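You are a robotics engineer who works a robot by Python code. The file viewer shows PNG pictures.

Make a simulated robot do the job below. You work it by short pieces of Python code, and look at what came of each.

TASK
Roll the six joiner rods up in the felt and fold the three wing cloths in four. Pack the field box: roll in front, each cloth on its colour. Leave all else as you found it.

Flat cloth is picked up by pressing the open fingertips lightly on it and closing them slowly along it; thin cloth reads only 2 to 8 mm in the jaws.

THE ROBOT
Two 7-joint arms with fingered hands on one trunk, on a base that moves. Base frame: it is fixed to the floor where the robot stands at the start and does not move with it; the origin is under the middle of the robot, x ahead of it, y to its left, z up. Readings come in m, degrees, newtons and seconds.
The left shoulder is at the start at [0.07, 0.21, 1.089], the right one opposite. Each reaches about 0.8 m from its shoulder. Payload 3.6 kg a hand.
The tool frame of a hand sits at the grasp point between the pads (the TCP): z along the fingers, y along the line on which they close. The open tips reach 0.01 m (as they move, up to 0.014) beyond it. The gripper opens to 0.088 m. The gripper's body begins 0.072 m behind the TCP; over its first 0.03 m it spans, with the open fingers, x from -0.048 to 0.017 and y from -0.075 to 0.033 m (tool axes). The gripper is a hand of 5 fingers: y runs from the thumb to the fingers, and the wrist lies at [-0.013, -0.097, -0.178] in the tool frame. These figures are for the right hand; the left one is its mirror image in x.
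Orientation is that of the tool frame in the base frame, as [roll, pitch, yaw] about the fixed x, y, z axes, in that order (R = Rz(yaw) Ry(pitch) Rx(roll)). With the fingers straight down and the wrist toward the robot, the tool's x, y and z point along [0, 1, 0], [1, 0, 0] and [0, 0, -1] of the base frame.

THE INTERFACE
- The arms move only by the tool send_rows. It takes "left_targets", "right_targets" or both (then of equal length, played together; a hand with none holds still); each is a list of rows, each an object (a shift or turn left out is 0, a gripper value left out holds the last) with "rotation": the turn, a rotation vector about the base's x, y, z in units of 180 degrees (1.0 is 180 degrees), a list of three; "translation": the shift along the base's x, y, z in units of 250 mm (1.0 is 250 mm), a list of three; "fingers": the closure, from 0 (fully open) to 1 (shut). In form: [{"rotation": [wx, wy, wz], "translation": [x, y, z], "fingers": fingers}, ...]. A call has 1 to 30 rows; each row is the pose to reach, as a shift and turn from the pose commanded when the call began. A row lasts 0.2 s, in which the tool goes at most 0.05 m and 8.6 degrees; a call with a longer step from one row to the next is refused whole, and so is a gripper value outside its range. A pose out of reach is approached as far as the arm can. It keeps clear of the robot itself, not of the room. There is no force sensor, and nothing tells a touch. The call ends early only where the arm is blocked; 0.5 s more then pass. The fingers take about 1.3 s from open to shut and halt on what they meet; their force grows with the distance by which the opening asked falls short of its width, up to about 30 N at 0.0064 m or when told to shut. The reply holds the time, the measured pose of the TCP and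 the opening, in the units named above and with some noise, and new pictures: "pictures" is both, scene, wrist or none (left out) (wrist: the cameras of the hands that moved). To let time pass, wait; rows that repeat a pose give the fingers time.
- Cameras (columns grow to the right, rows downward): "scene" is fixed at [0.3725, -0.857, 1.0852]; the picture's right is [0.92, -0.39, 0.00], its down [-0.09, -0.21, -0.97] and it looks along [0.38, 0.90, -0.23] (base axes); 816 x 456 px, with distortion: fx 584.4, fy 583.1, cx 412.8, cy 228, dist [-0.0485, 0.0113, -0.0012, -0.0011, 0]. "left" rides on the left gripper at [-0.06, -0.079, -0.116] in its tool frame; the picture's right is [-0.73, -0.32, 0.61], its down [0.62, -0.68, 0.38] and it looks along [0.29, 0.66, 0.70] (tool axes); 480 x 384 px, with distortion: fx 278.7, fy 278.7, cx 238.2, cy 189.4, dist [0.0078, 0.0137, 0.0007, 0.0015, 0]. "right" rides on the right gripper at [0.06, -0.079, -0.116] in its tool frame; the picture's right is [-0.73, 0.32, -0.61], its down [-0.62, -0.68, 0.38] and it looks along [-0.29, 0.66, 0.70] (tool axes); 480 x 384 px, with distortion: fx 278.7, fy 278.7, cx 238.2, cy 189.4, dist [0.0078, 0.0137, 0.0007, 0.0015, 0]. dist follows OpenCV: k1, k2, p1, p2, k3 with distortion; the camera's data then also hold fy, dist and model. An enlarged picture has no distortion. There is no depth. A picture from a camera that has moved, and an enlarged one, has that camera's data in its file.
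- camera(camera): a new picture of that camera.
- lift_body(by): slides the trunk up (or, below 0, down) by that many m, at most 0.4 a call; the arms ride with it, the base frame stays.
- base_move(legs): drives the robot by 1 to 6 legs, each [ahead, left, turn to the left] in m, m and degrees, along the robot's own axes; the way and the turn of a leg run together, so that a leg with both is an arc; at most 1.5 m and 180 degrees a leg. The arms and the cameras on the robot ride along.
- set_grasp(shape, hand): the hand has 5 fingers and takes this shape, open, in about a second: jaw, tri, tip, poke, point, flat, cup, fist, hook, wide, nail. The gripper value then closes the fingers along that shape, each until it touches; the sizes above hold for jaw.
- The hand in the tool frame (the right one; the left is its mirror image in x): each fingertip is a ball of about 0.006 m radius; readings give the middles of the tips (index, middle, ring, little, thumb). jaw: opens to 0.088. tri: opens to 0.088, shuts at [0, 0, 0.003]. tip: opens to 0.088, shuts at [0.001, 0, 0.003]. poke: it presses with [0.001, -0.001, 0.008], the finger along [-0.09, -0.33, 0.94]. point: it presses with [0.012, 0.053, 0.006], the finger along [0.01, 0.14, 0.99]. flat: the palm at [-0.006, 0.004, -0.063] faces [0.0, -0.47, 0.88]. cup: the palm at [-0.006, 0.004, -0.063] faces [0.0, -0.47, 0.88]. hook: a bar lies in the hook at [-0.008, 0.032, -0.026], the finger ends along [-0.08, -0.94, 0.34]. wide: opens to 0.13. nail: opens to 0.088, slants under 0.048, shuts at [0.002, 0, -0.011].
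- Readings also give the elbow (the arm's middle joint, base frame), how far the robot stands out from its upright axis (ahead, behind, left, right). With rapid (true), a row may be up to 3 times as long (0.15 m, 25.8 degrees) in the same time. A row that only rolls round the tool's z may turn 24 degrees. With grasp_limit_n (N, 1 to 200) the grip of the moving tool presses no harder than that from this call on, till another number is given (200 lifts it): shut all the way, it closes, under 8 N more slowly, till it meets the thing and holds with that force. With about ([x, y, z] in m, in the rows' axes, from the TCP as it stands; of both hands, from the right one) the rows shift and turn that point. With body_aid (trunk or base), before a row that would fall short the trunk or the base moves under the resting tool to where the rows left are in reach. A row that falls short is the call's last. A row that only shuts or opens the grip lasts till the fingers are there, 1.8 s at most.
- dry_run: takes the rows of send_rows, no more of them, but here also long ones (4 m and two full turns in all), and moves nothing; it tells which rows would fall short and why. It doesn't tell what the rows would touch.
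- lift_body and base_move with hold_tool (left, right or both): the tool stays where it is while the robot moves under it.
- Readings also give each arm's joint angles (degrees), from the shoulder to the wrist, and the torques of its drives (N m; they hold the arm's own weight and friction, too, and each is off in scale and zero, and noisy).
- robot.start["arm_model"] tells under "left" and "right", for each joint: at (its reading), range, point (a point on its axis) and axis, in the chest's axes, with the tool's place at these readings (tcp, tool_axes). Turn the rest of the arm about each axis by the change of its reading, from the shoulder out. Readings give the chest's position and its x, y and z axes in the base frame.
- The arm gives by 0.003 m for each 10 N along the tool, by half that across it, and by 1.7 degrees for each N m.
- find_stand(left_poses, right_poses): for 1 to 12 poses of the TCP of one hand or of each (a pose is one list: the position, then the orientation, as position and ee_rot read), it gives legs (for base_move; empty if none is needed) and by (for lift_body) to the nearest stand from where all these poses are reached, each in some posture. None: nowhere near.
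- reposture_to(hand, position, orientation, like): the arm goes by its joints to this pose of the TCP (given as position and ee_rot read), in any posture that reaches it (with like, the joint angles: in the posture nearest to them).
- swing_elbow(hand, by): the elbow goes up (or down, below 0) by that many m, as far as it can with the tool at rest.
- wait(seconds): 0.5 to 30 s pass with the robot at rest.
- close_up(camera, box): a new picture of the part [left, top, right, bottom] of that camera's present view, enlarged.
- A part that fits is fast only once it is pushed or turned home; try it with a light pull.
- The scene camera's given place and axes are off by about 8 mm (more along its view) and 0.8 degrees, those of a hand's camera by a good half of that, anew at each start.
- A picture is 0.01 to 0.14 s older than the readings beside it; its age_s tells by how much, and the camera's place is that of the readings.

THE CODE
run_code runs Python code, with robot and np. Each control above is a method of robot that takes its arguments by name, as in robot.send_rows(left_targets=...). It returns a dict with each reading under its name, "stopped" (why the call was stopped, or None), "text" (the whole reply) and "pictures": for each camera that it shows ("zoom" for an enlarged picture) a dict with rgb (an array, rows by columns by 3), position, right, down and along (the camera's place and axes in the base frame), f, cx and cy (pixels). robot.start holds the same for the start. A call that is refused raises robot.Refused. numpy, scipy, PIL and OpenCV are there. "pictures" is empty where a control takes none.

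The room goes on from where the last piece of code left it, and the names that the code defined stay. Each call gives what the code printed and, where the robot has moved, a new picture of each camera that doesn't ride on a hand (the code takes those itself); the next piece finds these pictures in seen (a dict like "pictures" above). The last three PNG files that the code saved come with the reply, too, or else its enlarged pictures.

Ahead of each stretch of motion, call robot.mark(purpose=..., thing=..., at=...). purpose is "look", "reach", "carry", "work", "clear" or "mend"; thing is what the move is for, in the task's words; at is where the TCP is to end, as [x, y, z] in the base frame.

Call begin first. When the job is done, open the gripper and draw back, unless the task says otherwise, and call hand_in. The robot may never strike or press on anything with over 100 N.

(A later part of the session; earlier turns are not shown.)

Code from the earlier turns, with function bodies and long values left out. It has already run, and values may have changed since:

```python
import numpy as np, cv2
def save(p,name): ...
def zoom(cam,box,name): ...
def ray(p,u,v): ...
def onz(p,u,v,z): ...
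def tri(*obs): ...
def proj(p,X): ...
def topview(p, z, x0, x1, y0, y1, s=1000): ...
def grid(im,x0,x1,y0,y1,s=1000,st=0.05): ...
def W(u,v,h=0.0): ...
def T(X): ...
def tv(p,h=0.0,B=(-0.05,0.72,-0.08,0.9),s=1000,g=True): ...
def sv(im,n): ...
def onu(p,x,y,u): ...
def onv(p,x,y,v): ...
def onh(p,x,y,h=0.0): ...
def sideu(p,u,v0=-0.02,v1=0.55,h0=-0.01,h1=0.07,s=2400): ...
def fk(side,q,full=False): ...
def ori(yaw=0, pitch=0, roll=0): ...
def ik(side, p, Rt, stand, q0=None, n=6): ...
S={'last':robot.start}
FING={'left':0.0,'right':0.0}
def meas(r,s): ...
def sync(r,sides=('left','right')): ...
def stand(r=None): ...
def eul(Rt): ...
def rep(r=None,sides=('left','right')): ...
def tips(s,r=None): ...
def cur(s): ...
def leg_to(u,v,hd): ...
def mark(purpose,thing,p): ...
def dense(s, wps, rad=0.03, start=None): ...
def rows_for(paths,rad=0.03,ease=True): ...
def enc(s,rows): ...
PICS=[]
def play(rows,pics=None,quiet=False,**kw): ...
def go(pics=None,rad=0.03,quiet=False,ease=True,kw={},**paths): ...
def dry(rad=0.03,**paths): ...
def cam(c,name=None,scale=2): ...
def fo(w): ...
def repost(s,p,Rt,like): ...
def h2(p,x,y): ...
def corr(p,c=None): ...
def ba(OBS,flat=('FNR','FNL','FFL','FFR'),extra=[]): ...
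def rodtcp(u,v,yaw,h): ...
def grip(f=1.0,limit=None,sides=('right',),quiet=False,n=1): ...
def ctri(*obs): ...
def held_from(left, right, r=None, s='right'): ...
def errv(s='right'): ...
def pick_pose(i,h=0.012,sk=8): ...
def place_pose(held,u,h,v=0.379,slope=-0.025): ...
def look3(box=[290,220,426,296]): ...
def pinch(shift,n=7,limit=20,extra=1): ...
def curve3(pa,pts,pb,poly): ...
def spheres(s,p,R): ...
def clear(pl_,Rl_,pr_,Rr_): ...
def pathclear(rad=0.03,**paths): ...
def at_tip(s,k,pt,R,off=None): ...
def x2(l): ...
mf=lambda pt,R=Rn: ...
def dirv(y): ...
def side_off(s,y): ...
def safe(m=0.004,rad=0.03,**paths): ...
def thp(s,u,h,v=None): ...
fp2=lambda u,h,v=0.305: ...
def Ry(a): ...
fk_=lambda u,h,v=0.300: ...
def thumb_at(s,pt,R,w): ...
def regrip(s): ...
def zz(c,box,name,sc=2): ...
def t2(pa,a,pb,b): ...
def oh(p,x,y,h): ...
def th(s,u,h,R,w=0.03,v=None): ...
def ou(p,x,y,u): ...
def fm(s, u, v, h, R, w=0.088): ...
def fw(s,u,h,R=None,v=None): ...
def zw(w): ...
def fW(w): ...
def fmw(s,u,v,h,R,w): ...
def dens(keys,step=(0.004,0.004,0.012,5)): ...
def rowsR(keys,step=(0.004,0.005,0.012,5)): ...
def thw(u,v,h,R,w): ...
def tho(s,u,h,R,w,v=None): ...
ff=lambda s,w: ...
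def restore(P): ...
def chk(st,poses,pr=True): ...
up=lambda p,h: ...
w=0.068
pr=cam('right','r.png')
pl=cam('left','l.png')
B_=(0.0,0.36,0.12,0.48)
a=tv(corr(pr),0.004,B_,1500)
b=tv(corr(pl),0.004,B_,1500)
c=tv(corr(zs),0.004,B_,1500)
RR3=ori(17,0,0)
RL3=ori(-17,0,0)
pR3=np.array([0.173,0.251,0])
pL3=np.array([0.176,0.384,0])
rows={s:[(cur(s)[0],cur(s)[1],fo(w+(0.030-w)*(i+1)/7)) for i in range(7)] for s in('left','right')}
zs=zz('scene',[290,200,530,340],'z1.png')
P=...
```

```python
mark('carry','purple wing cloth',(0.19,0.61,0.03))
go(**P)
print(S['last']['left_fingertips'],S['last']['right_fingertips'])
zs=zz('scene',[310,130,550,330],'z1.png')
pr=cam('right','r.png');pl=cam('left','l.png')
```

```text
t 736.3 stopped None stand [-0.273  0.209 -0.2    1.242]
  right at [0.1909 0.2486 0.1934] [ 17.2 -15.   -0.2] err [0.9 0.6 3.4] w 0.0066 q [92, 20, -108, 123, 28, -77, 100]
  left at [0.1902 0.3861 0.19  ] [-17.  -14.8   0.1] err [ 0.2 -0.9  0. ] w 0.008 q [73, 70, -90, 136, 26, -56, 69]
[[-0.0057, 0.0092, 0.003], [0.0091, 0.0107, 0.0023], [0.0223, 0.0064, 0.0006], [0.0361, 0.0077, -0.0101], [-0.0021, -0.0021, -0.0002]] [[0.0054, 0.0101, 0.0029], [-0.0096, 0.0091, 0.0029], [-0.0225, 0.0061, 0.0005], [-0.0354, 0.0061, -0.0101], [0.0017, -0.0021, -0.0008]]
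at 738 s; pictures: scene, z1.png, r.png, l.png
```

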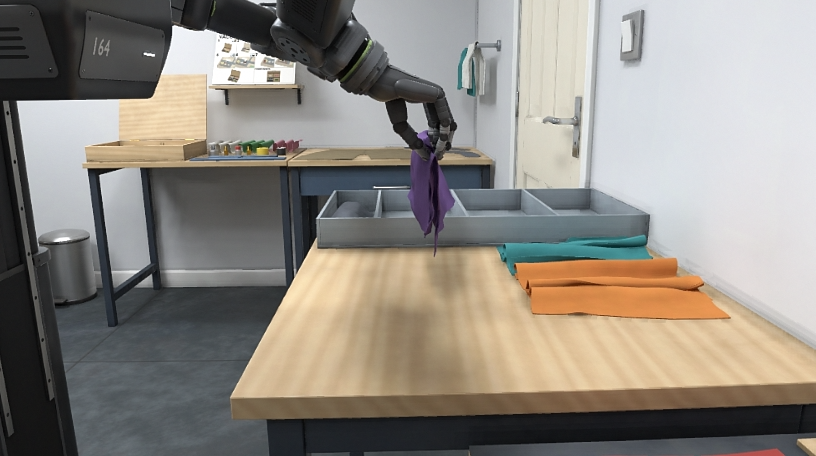

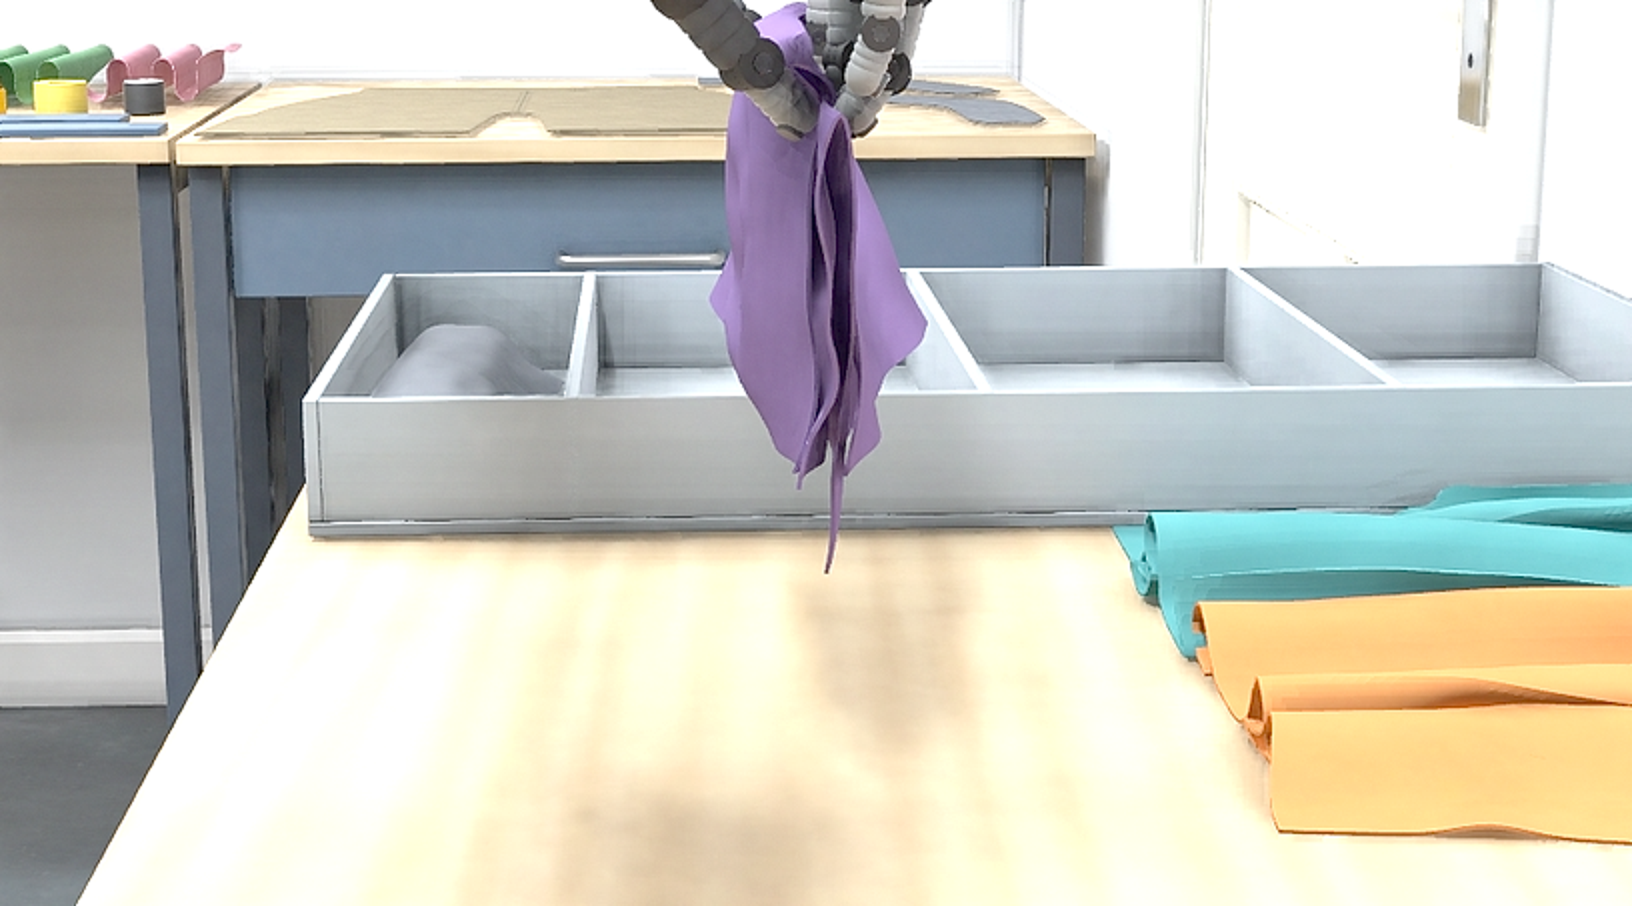

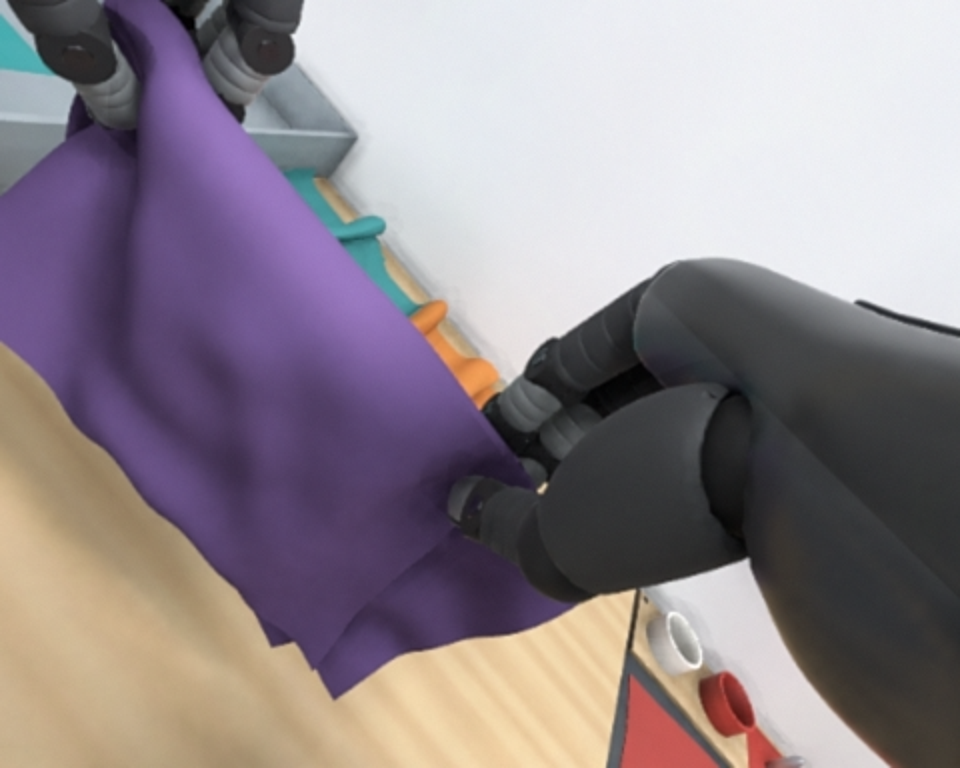

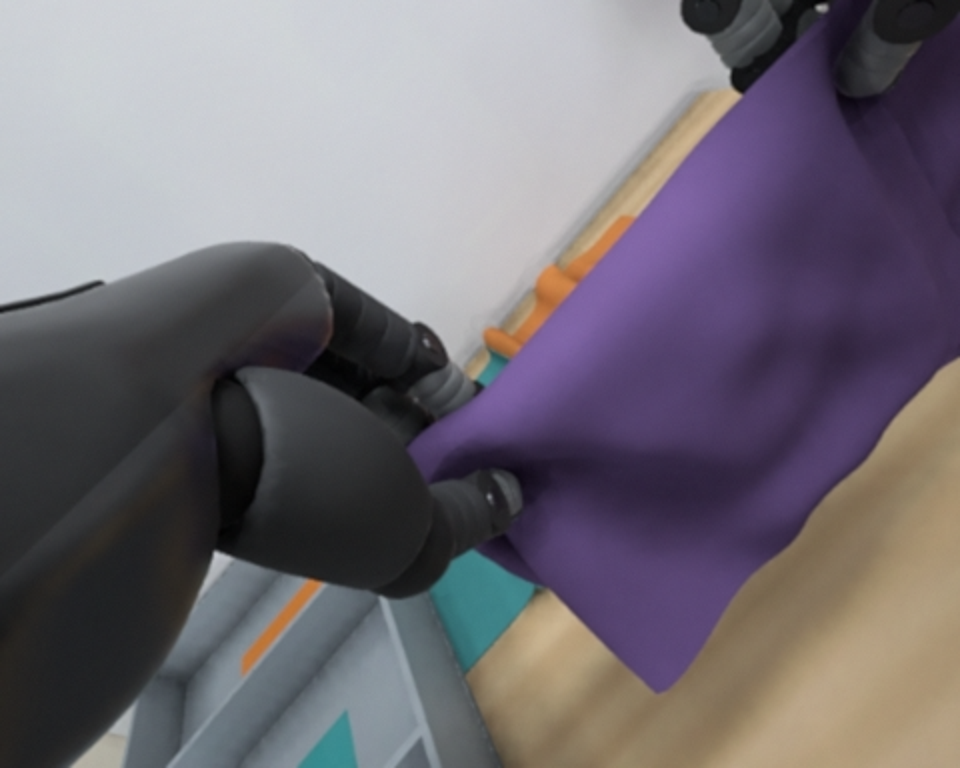

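```python
print(oh(zs,828,572,0.08), [np.round(onv(corr(zs),x/2,y/2,0.22),4) for x,y in [(828,572),(800,488),(795,470),(848,475)]])
r=robot.base_move(legs=[leg_to(-0.315,0.595,0)]); sync(r); rep(r)
pr=cam('right','r.png');pl=cam('left','l.png'); zs=zz('scene',[310,130,550,270],'z1.png')
```

```text
[0.1916 0.1807 0.08  ] [array([0.194 , 0.22  , 0.0688]), array([0.1863, 0.22  , 0.0926]), array([0.1849, 0.22  , 0.0977]), array([0.1993, 0.22  , 0.0961])]
t 740.7 stopped None stand [-0.318  0.595  0.5    1.243]
  left at [0.1442 0.7806 0.191 ] [-16.4 -14.9   0. ] err [0. 0. 0.] w 0.008 q [73, 70, -90, 136, 26, -56, 69]
  right at [0.1449 0.6432 0.1923] [ 17.8 -15.   -0.2] err [0. 0. 0.] w 0.0059 q [92, 20, -108, 122, 28, -77, 100]
at 741 s; pictures: scene, r.png, l.png, z1.png
```

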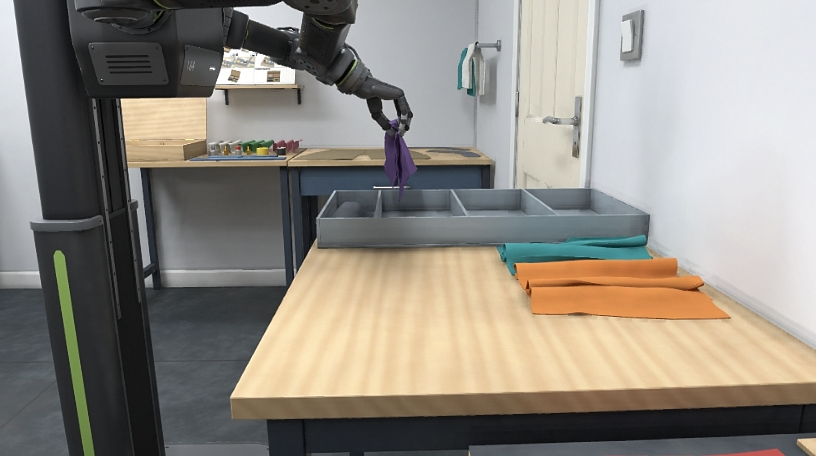

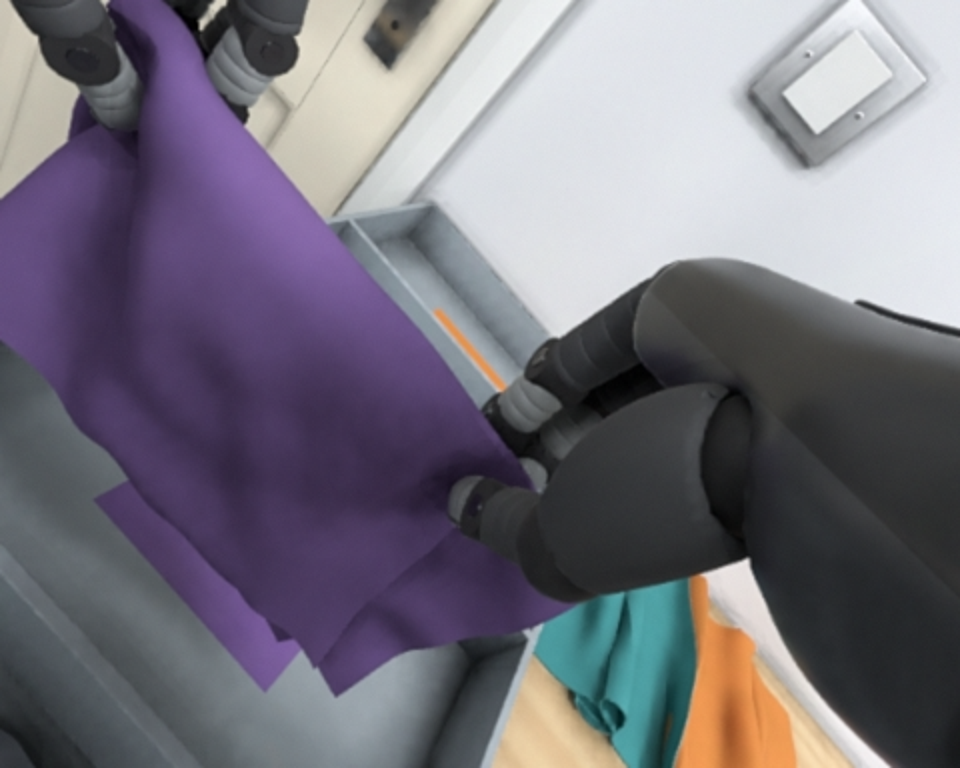

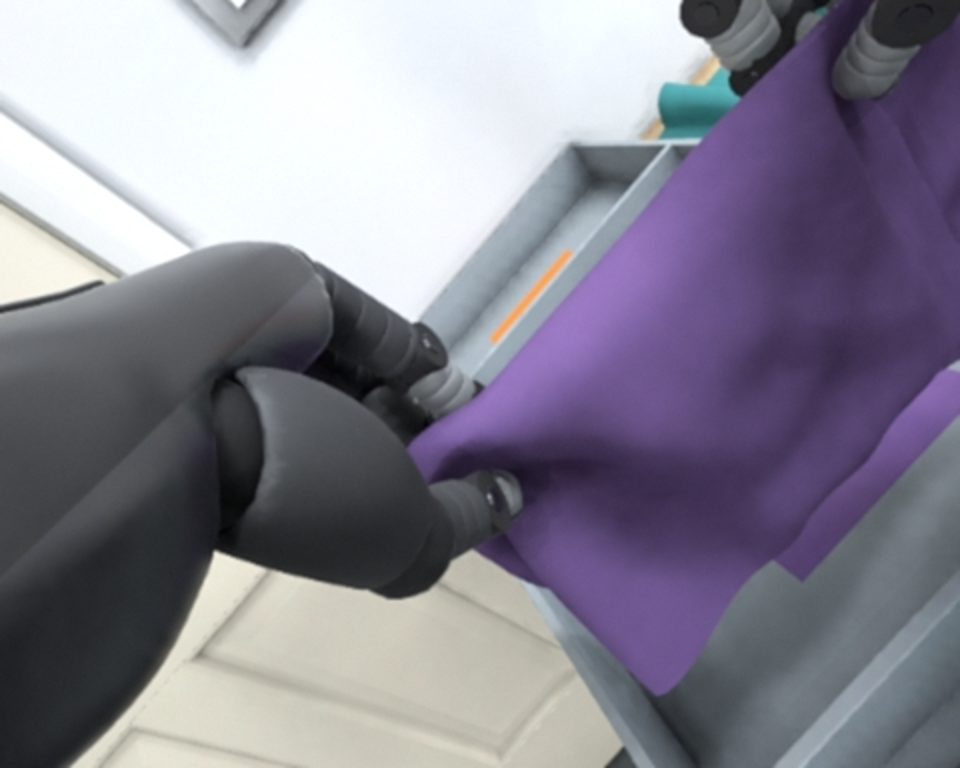

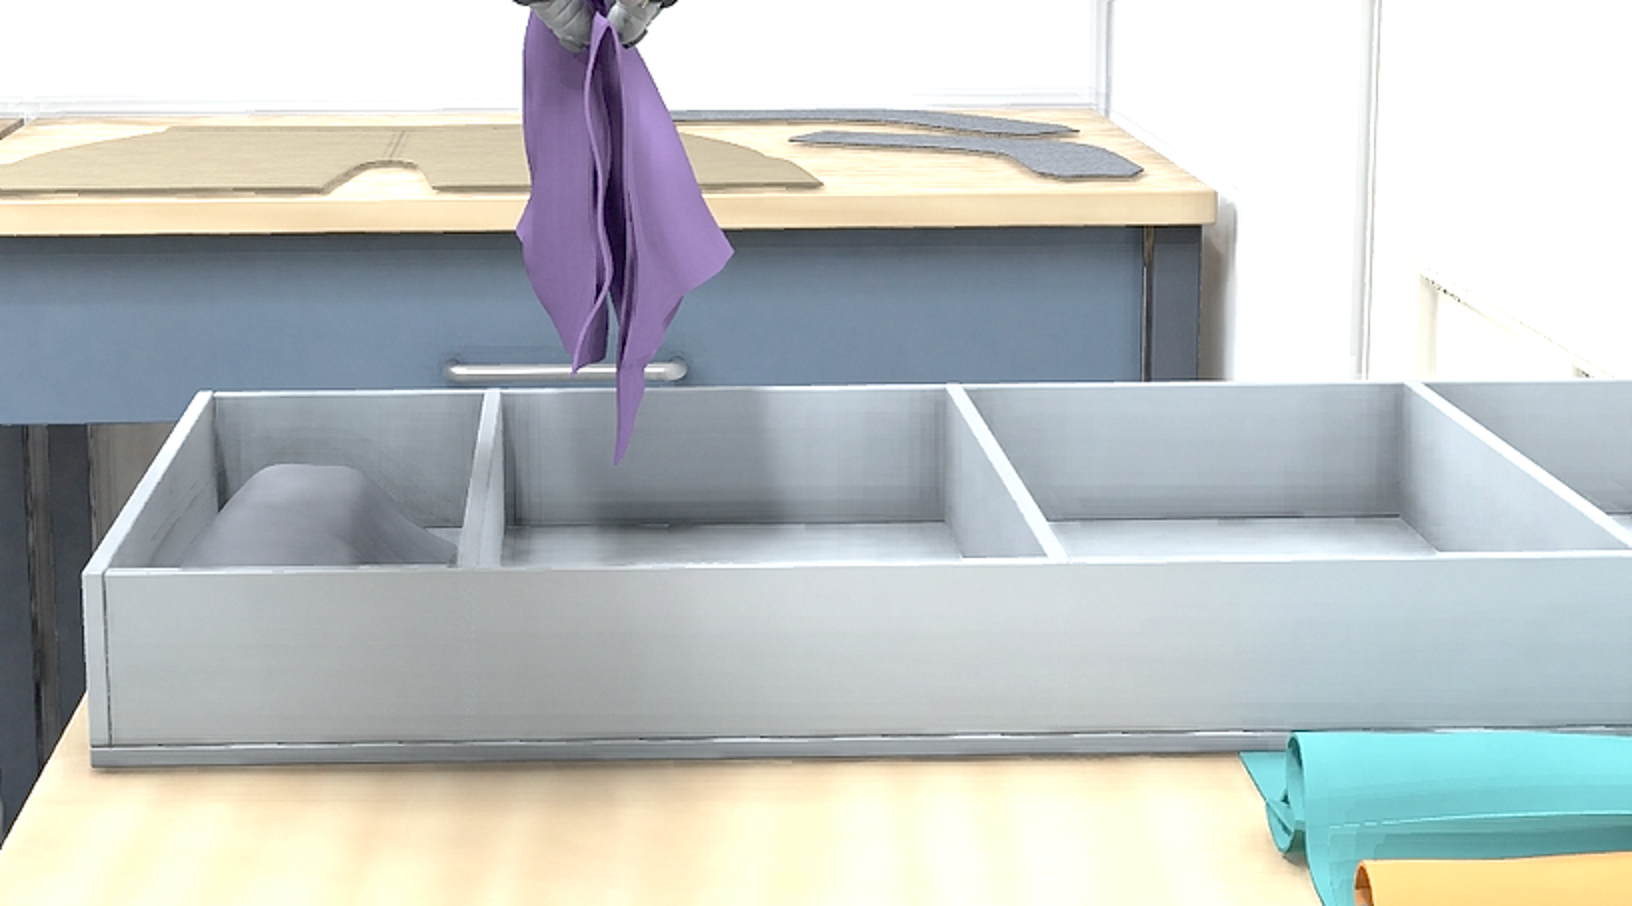

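```python
print([oh(zs,x,y,0.052) for x,y in [(466,567),(492,392),(1058,560),(955,385)]])
K=[(0.28,0.188,-15,0.035),(0.292,0.145,-15,0.025),(0.245,0.112,-15,0.02),(0.20,0.07,-13,0.02),(0.165,0.045,-11,0.016)]
P=dict(right=[((u,0.622,h),ori(17,a,0),None,s) for u,h,a,s in K],left=[((u,0.7595,h),ori(-17,a,0),None,s) for u,h,a,s in K])
safe(rad=0.02,**P); r=dry(0.02,**P); assert 'every row' in r['text']
go(rad=0.02,**P)
pr=cam('right','r.png');pl=cam('left','l.png'); zs=zz('scene',[340,150,500,250],'z1.png')
```

```text
[array([0.1104, 0.5372, 0.052 ]), array([0.1076, 0.8361, 0.052 ]), array([0.2738, 0.5397, 0.052 ]), array([0.2717, 0.8437, 0.052 ])]
clear 0.026
15 rows: every row is in reach
left fingertips at the last pose, as now bent (base frame): [[0.843, 0.273, 0.865], [0.854, 0.284, 0.866], [0.859, 0.297, 0.866], [0.866, 0.308, 0.877], [0.836, 0.283, 0.865]]
right fingertips at the last pose, as now bent (base frame): [[0.8, 0.159, 0.864], [0.796, 0.145, 0.864], [0.791, 0.131, 0.866], [0.788, 0.12, 0.877], [0.786, 0.157, 0.865]]
t 745.0 stopped None stand [-0.318  0.595  0.5    1.241]
  right at [0.1653 0.6218 0.0457] [ 16.8 -11.4   0.3] err [ 0.3 -0.2  0.7] w 0.0059 q [76, 20, -116, 106, 12, -65, 102]
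  left at [0.1638 0.7573 0.0446] [-17.1 -11.1   0.1] err [-1.2 -2.2 -0.4] w 0.008 q [55, 56, -92, 116, 8, -48, 75]
at 745 s; pictures: scene, r.png, l.png, z1.png
```

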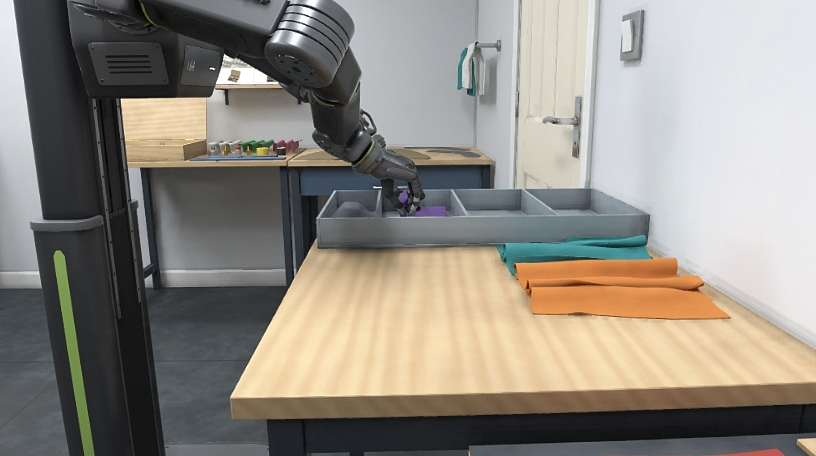

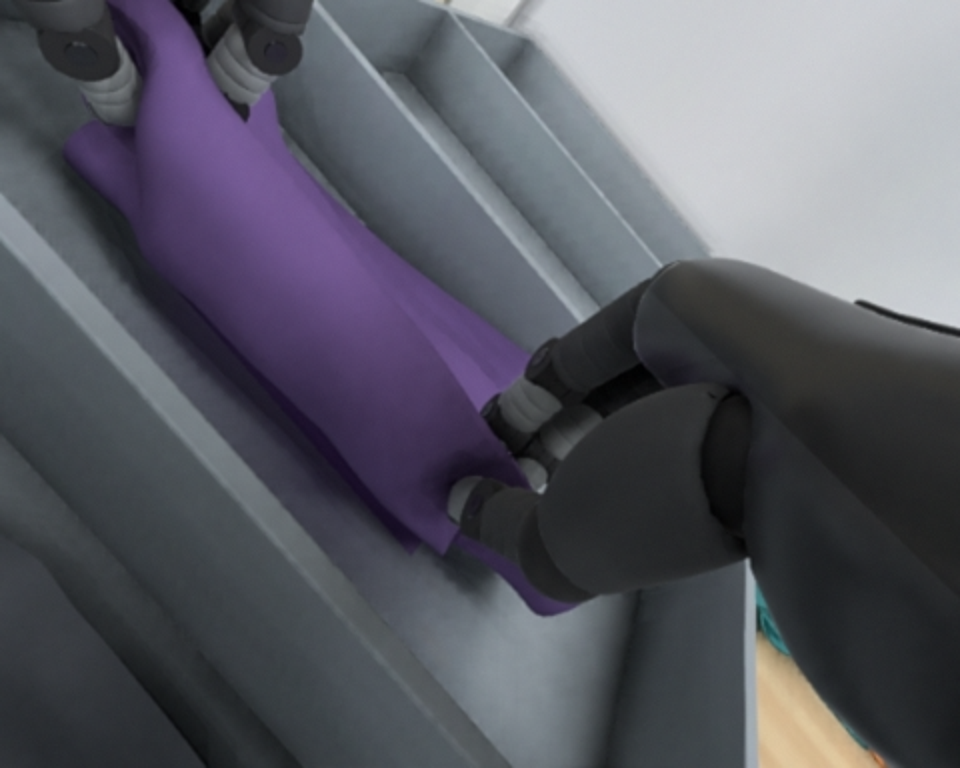

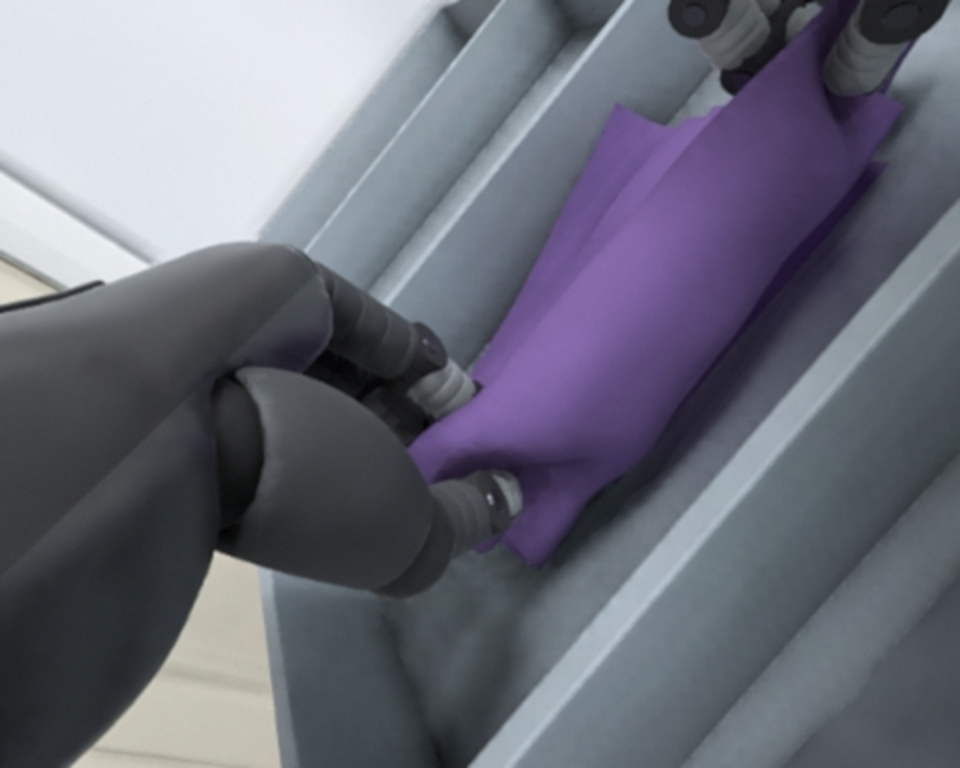

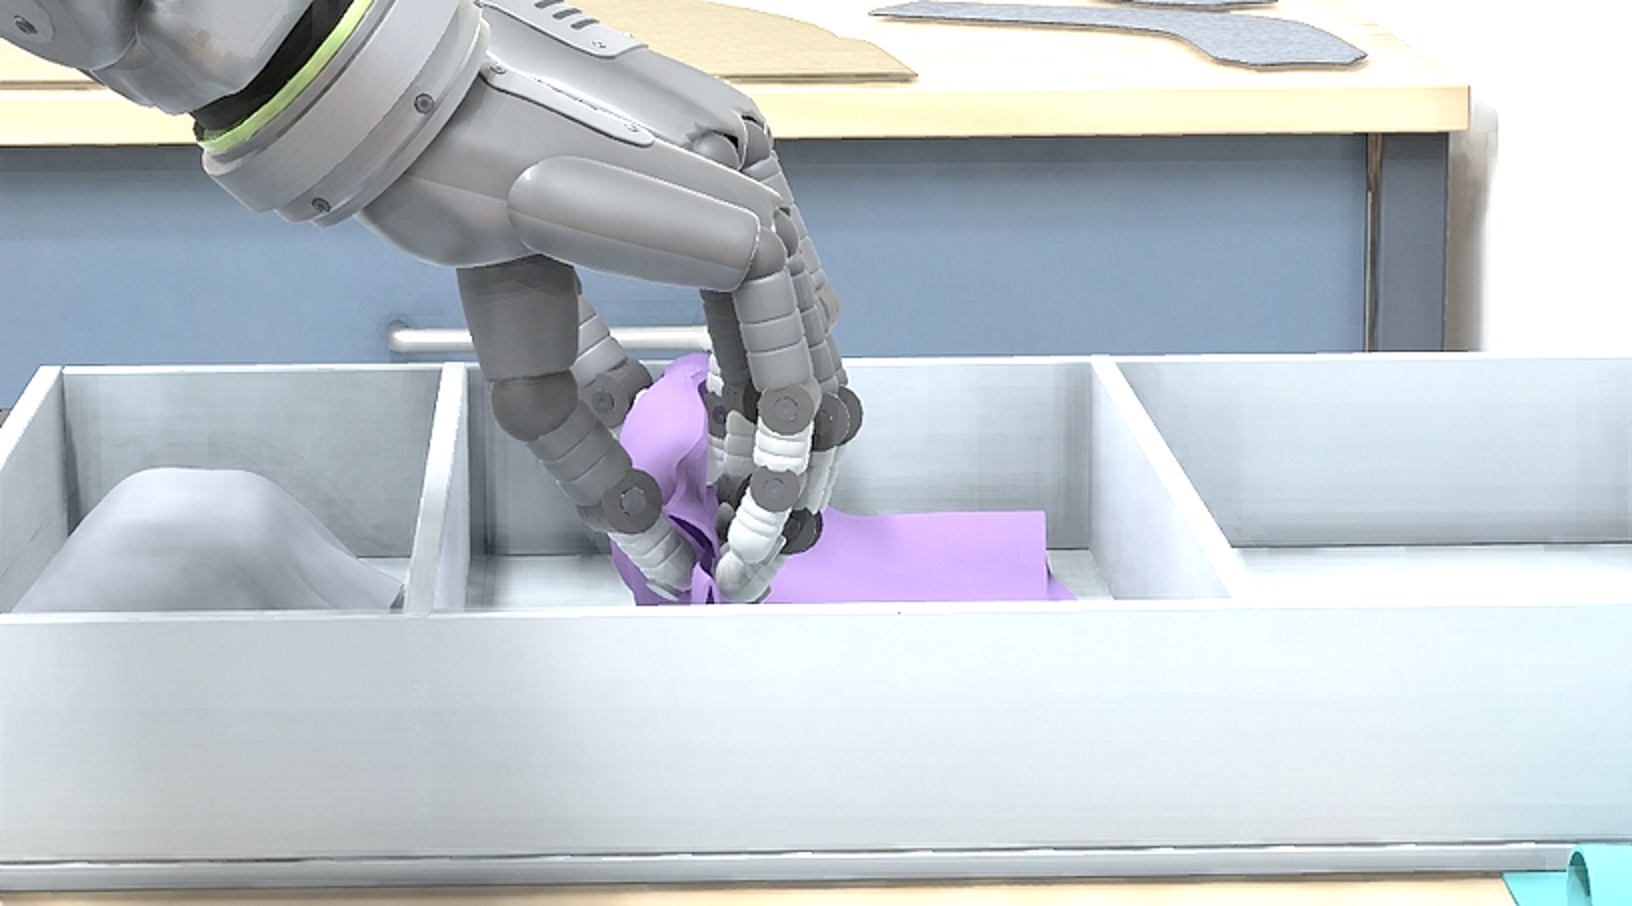

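```python
print(t2(pr,(445,553),pl,(900,105)),t2(pr,(410,548),pl,(885,162)),oh(pl,538,567,0.015),oh(pr,66,150,0.015),t2(pr,(66,150),pl,(538,567)))
zr=zz('right',[140,190,320,334],'z2.png'); zl=zz('left',[290,0,480,152],'z3.png')
```

```text
(array([0.1601, 0.6133, 0.0256]), np.float64(0.0005)) (array([0.1641, 0.6185, 0.0108]), np.float64(0.0008)) [0.1597 0.7684 0.015 ] [0.1617 0.7676 0.015 ] (array([0.1626, 0.7692, 0.0127]), np.float64(0.0016))
at 745 s; pictures: z2.png, z3.png
```

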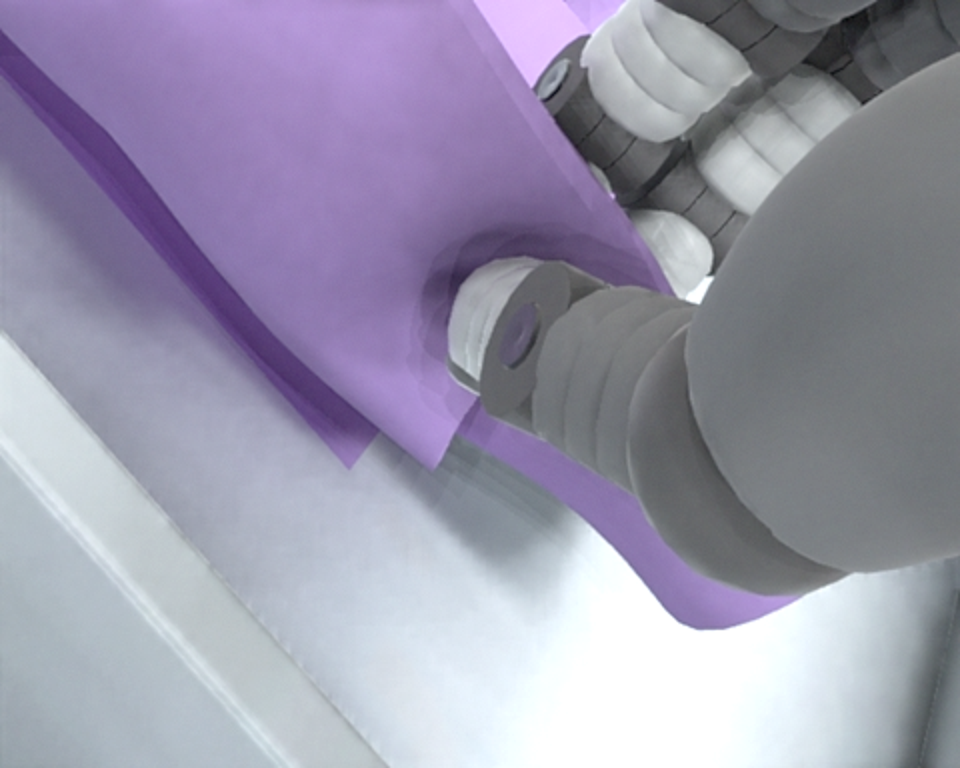

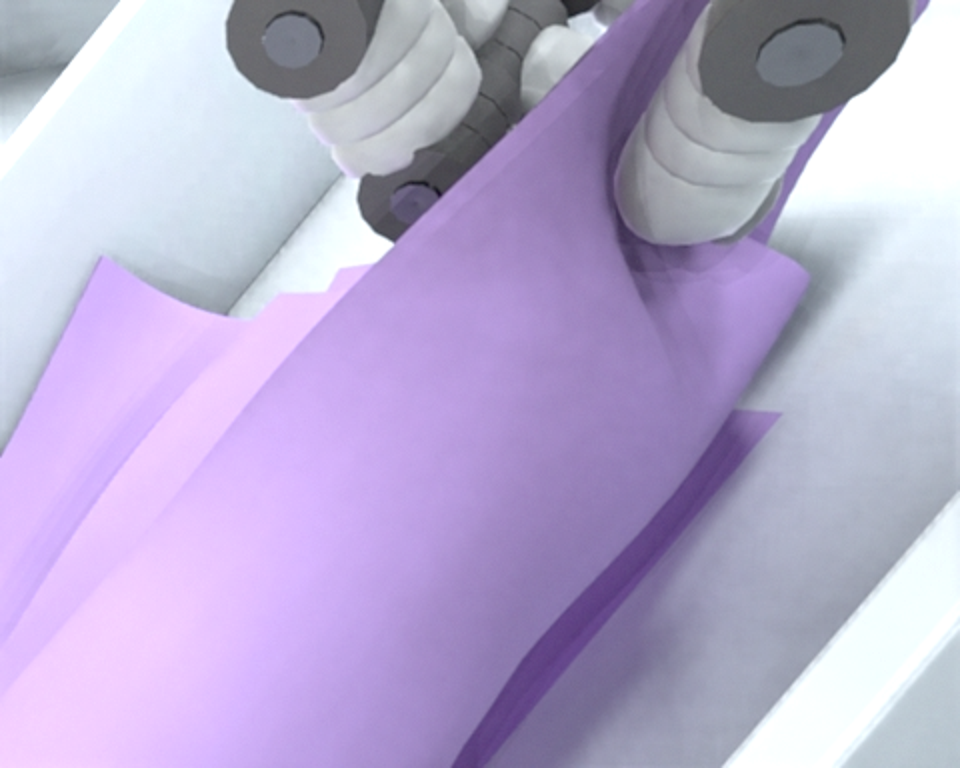

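```python
prev=[p for p in PICS if p['cam']=='right'][-2]; prevl=[p for p in PICS if p['cam']=='left'][-2]
for h in (0.005,0.008,0.01):
    print(h,'patch before',oh(prev,267,690,h),oh(prev,95,498,h),oh(prevl,803,580,h),'now',oh(zr,350,468,h),oh(zl,781,414,h))
print(t2(zr,(350,468),zl,(781,414)),t2(zr,(350,468),prev,(267,690)),t2(zl,(781,414),prev,(267,690)))
```

```text
0.005 patch before [0.1686 0.6168 0.005 ] [0.1674 0.737  0.005 ] [0.166  0.7368 0.005 ] now [0.168  0.6151 0.005 ] [0.1666 0.6141 0.005 ]
0.008 patch before [0.1671 0.6173 0.008 ] [0.1659 0.7362 0.008 ] [0.1645 0.7369 0.008 ] now [0.1655 0.6159 0.008 ] [0.1642 0.6166 0.008 ]
0.01 patch before [0.166  0.6177 0.01  ] [0.1649 0.7357 0.01  ] [0.1636 0.7371 0.01  ] now [0.1639 0.6164 0.01  ] [0.1626 0.6183 0.01  ]
(array([0.1654, 0.6158, 0.0074]), np.float64(0.001)) (array([0.1688, 0.6158, 0.0042]), np.float64(0.0017)) (array([0.1656, 0.6169, 0.0082]), np.float64(0.0027))
at 745 s; pictures: none, as the robot has not moved
```

```python
def both(K,vR,vL,yaw=17): return dict(right=[((u,vR,h),ori(yaw,a,0),f,s) for u,h,a,f,s in K],left=[((u,vL,h),ori(-yaw,a,0),f,s) for u,h,a,f,s in K])
go(ease=False,**both([(0.152,0.032,-11,None,0.008)],0.622,0.7595))
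mark('clear','purple wing cloth',(0.14,0.622,0.12))
go(ease=False,rad=0.004,**both([(0.153,0.036,-11,fo(0.026),0.002),(0.146,0.058,-11,fo(0.03),0.012),(0.138,0.085,-12,None,0.016),(0.15,0.125,-15,fo(0.045),0.025)],0.622,0.7595))
pr=cam('right','r.png');pl=cam('left','l.png'); zs=zz('scene',[340,150,500,250],'z1.png')
```

```text
t 746.2 stopped None stand [-0.318  0.595  0.5    1.241]
  right at [0.1518 0.6206 0.0314] [ 16.8 -11.3   0.3] err [-0.2 -1.4 -0.6] w 0.0059 q [73, 20, -117, 106, 10, -66, 104]
  left at [0.1504 0.757  0.0316] [-17.1 -11.    0.2] err [-1.6 -2.5 -0.4] w 0.008 q [52, 56, -92, 116, 4, -48, 77]
t 748.4 stopped None stand [-0.318  0.595  0.5    1.241]
  right at [0.1509 0.6207 0.1256] [ 16.9 -14.9   0.3] err [ 0.9 -1.3  0.6] w 0.044 q [83, 23, -113, 119, 17, -74, 102]
  left at [0.1494 0.7593 0.1261] [-17.1 -14.8   0.2] err [-0.6 -0.2  1.1] w 0.0424 q [60, 62, -89, 130, 13, -54, 73]
at 748 s; pictures: scene, r.png, l.png, z1.png
```

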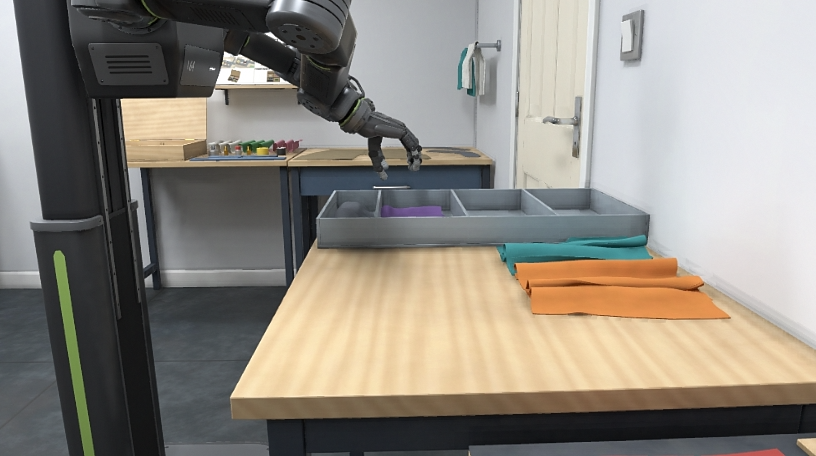

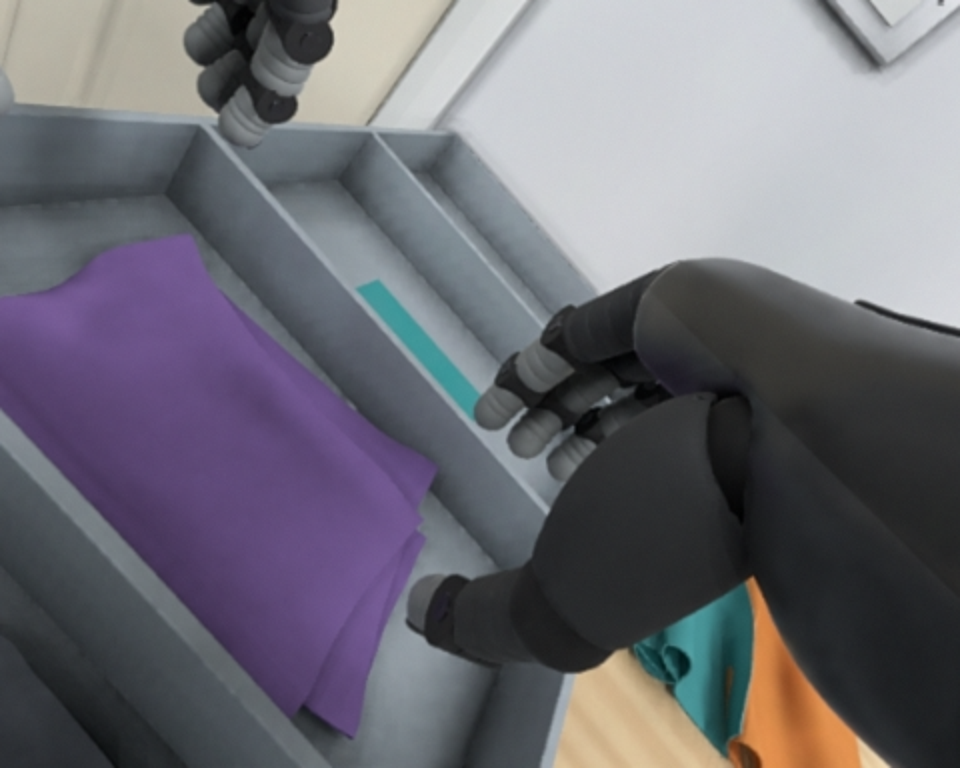

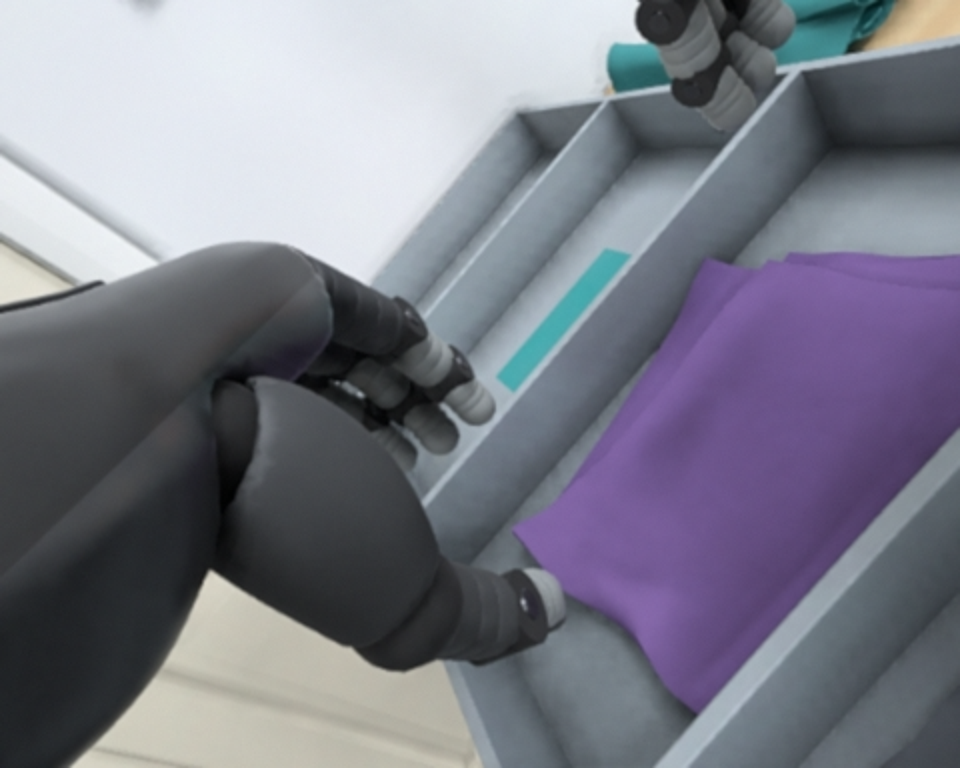

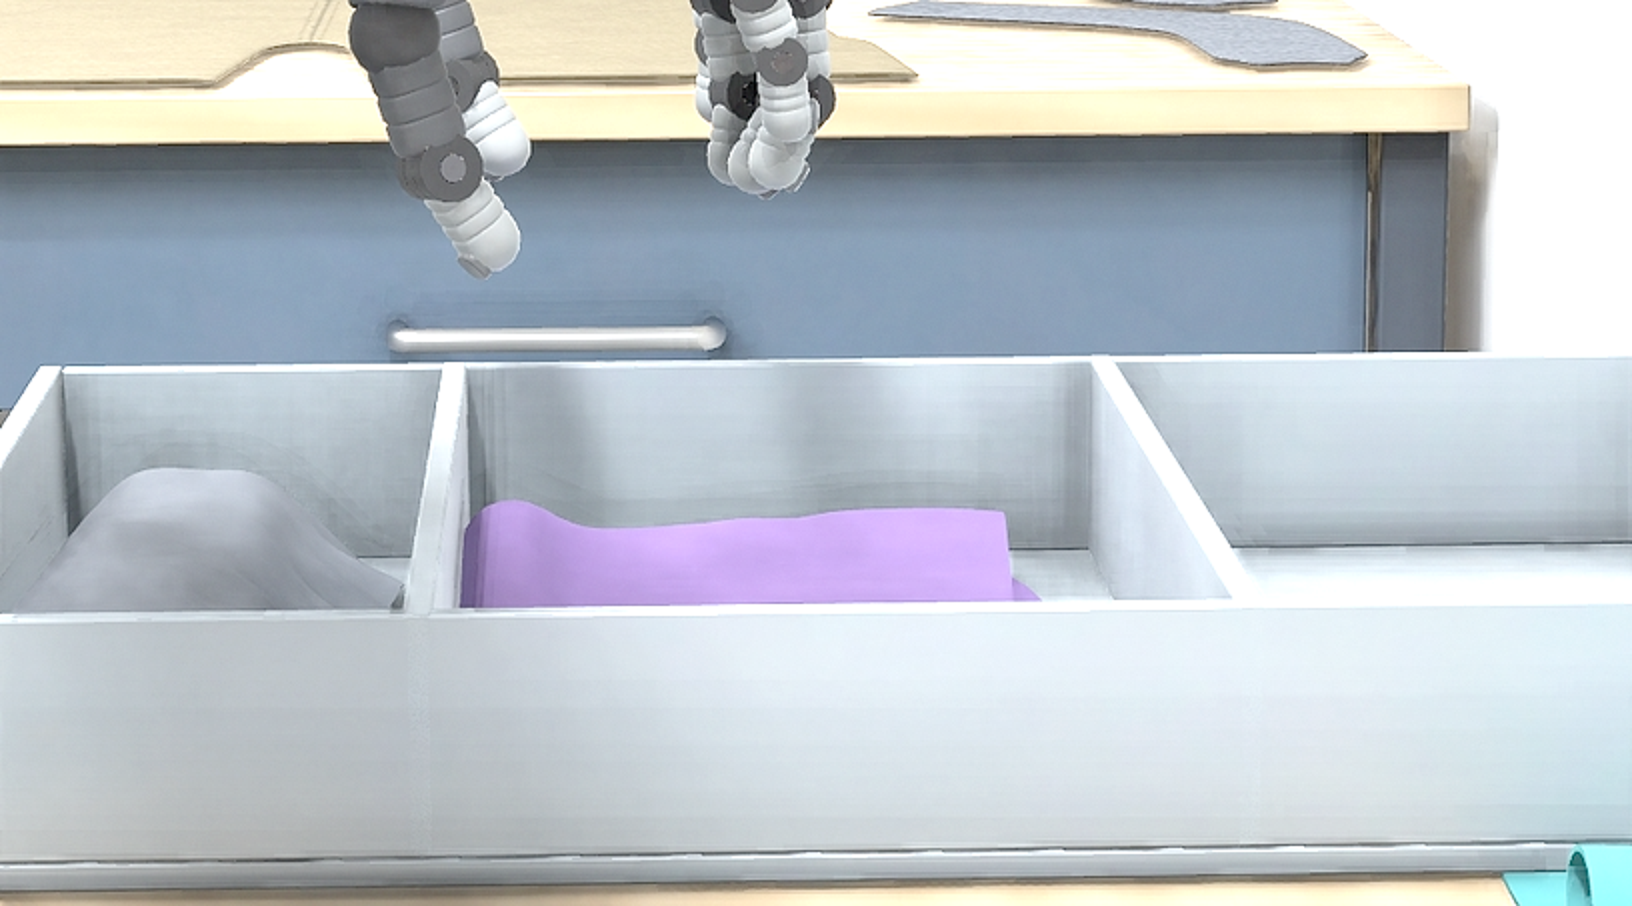

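```python
zr=zz('right',[120,200,260,380],'z2.png'); zl=zz('left',[330,100,450,196],'z3.png')
B_=(0.0,0.30,0.52,0.84)
a=tv(corr(pr),0.014,B_,2000); b=tv(corr(pl),0.014,B_,2000); sv(np.hstack([b,a]),'tv.png')
print(t2(pr,(437,468),pl,(707,258)),t2(pr,(422,520),pl,(770,260)),t2(pr,(425,537),pl,(790,253)),t2(pr,(191,236),pl,(513,529)))
```

```text
(array([0.2649, 0.619 , 0.0267]), np.float64(0.0012)) (array([0.2424, 0.6054, 0.0152]), np.float64(0.0007)) (array([0.2373, 0.5985, 0.0137]), np.float64(0.0003)) (array([0.2469, 0.7897, 0.0213]), np.float64(0.0005))
at 748 s; pictures: z2.png, z3.png, tv.png
```

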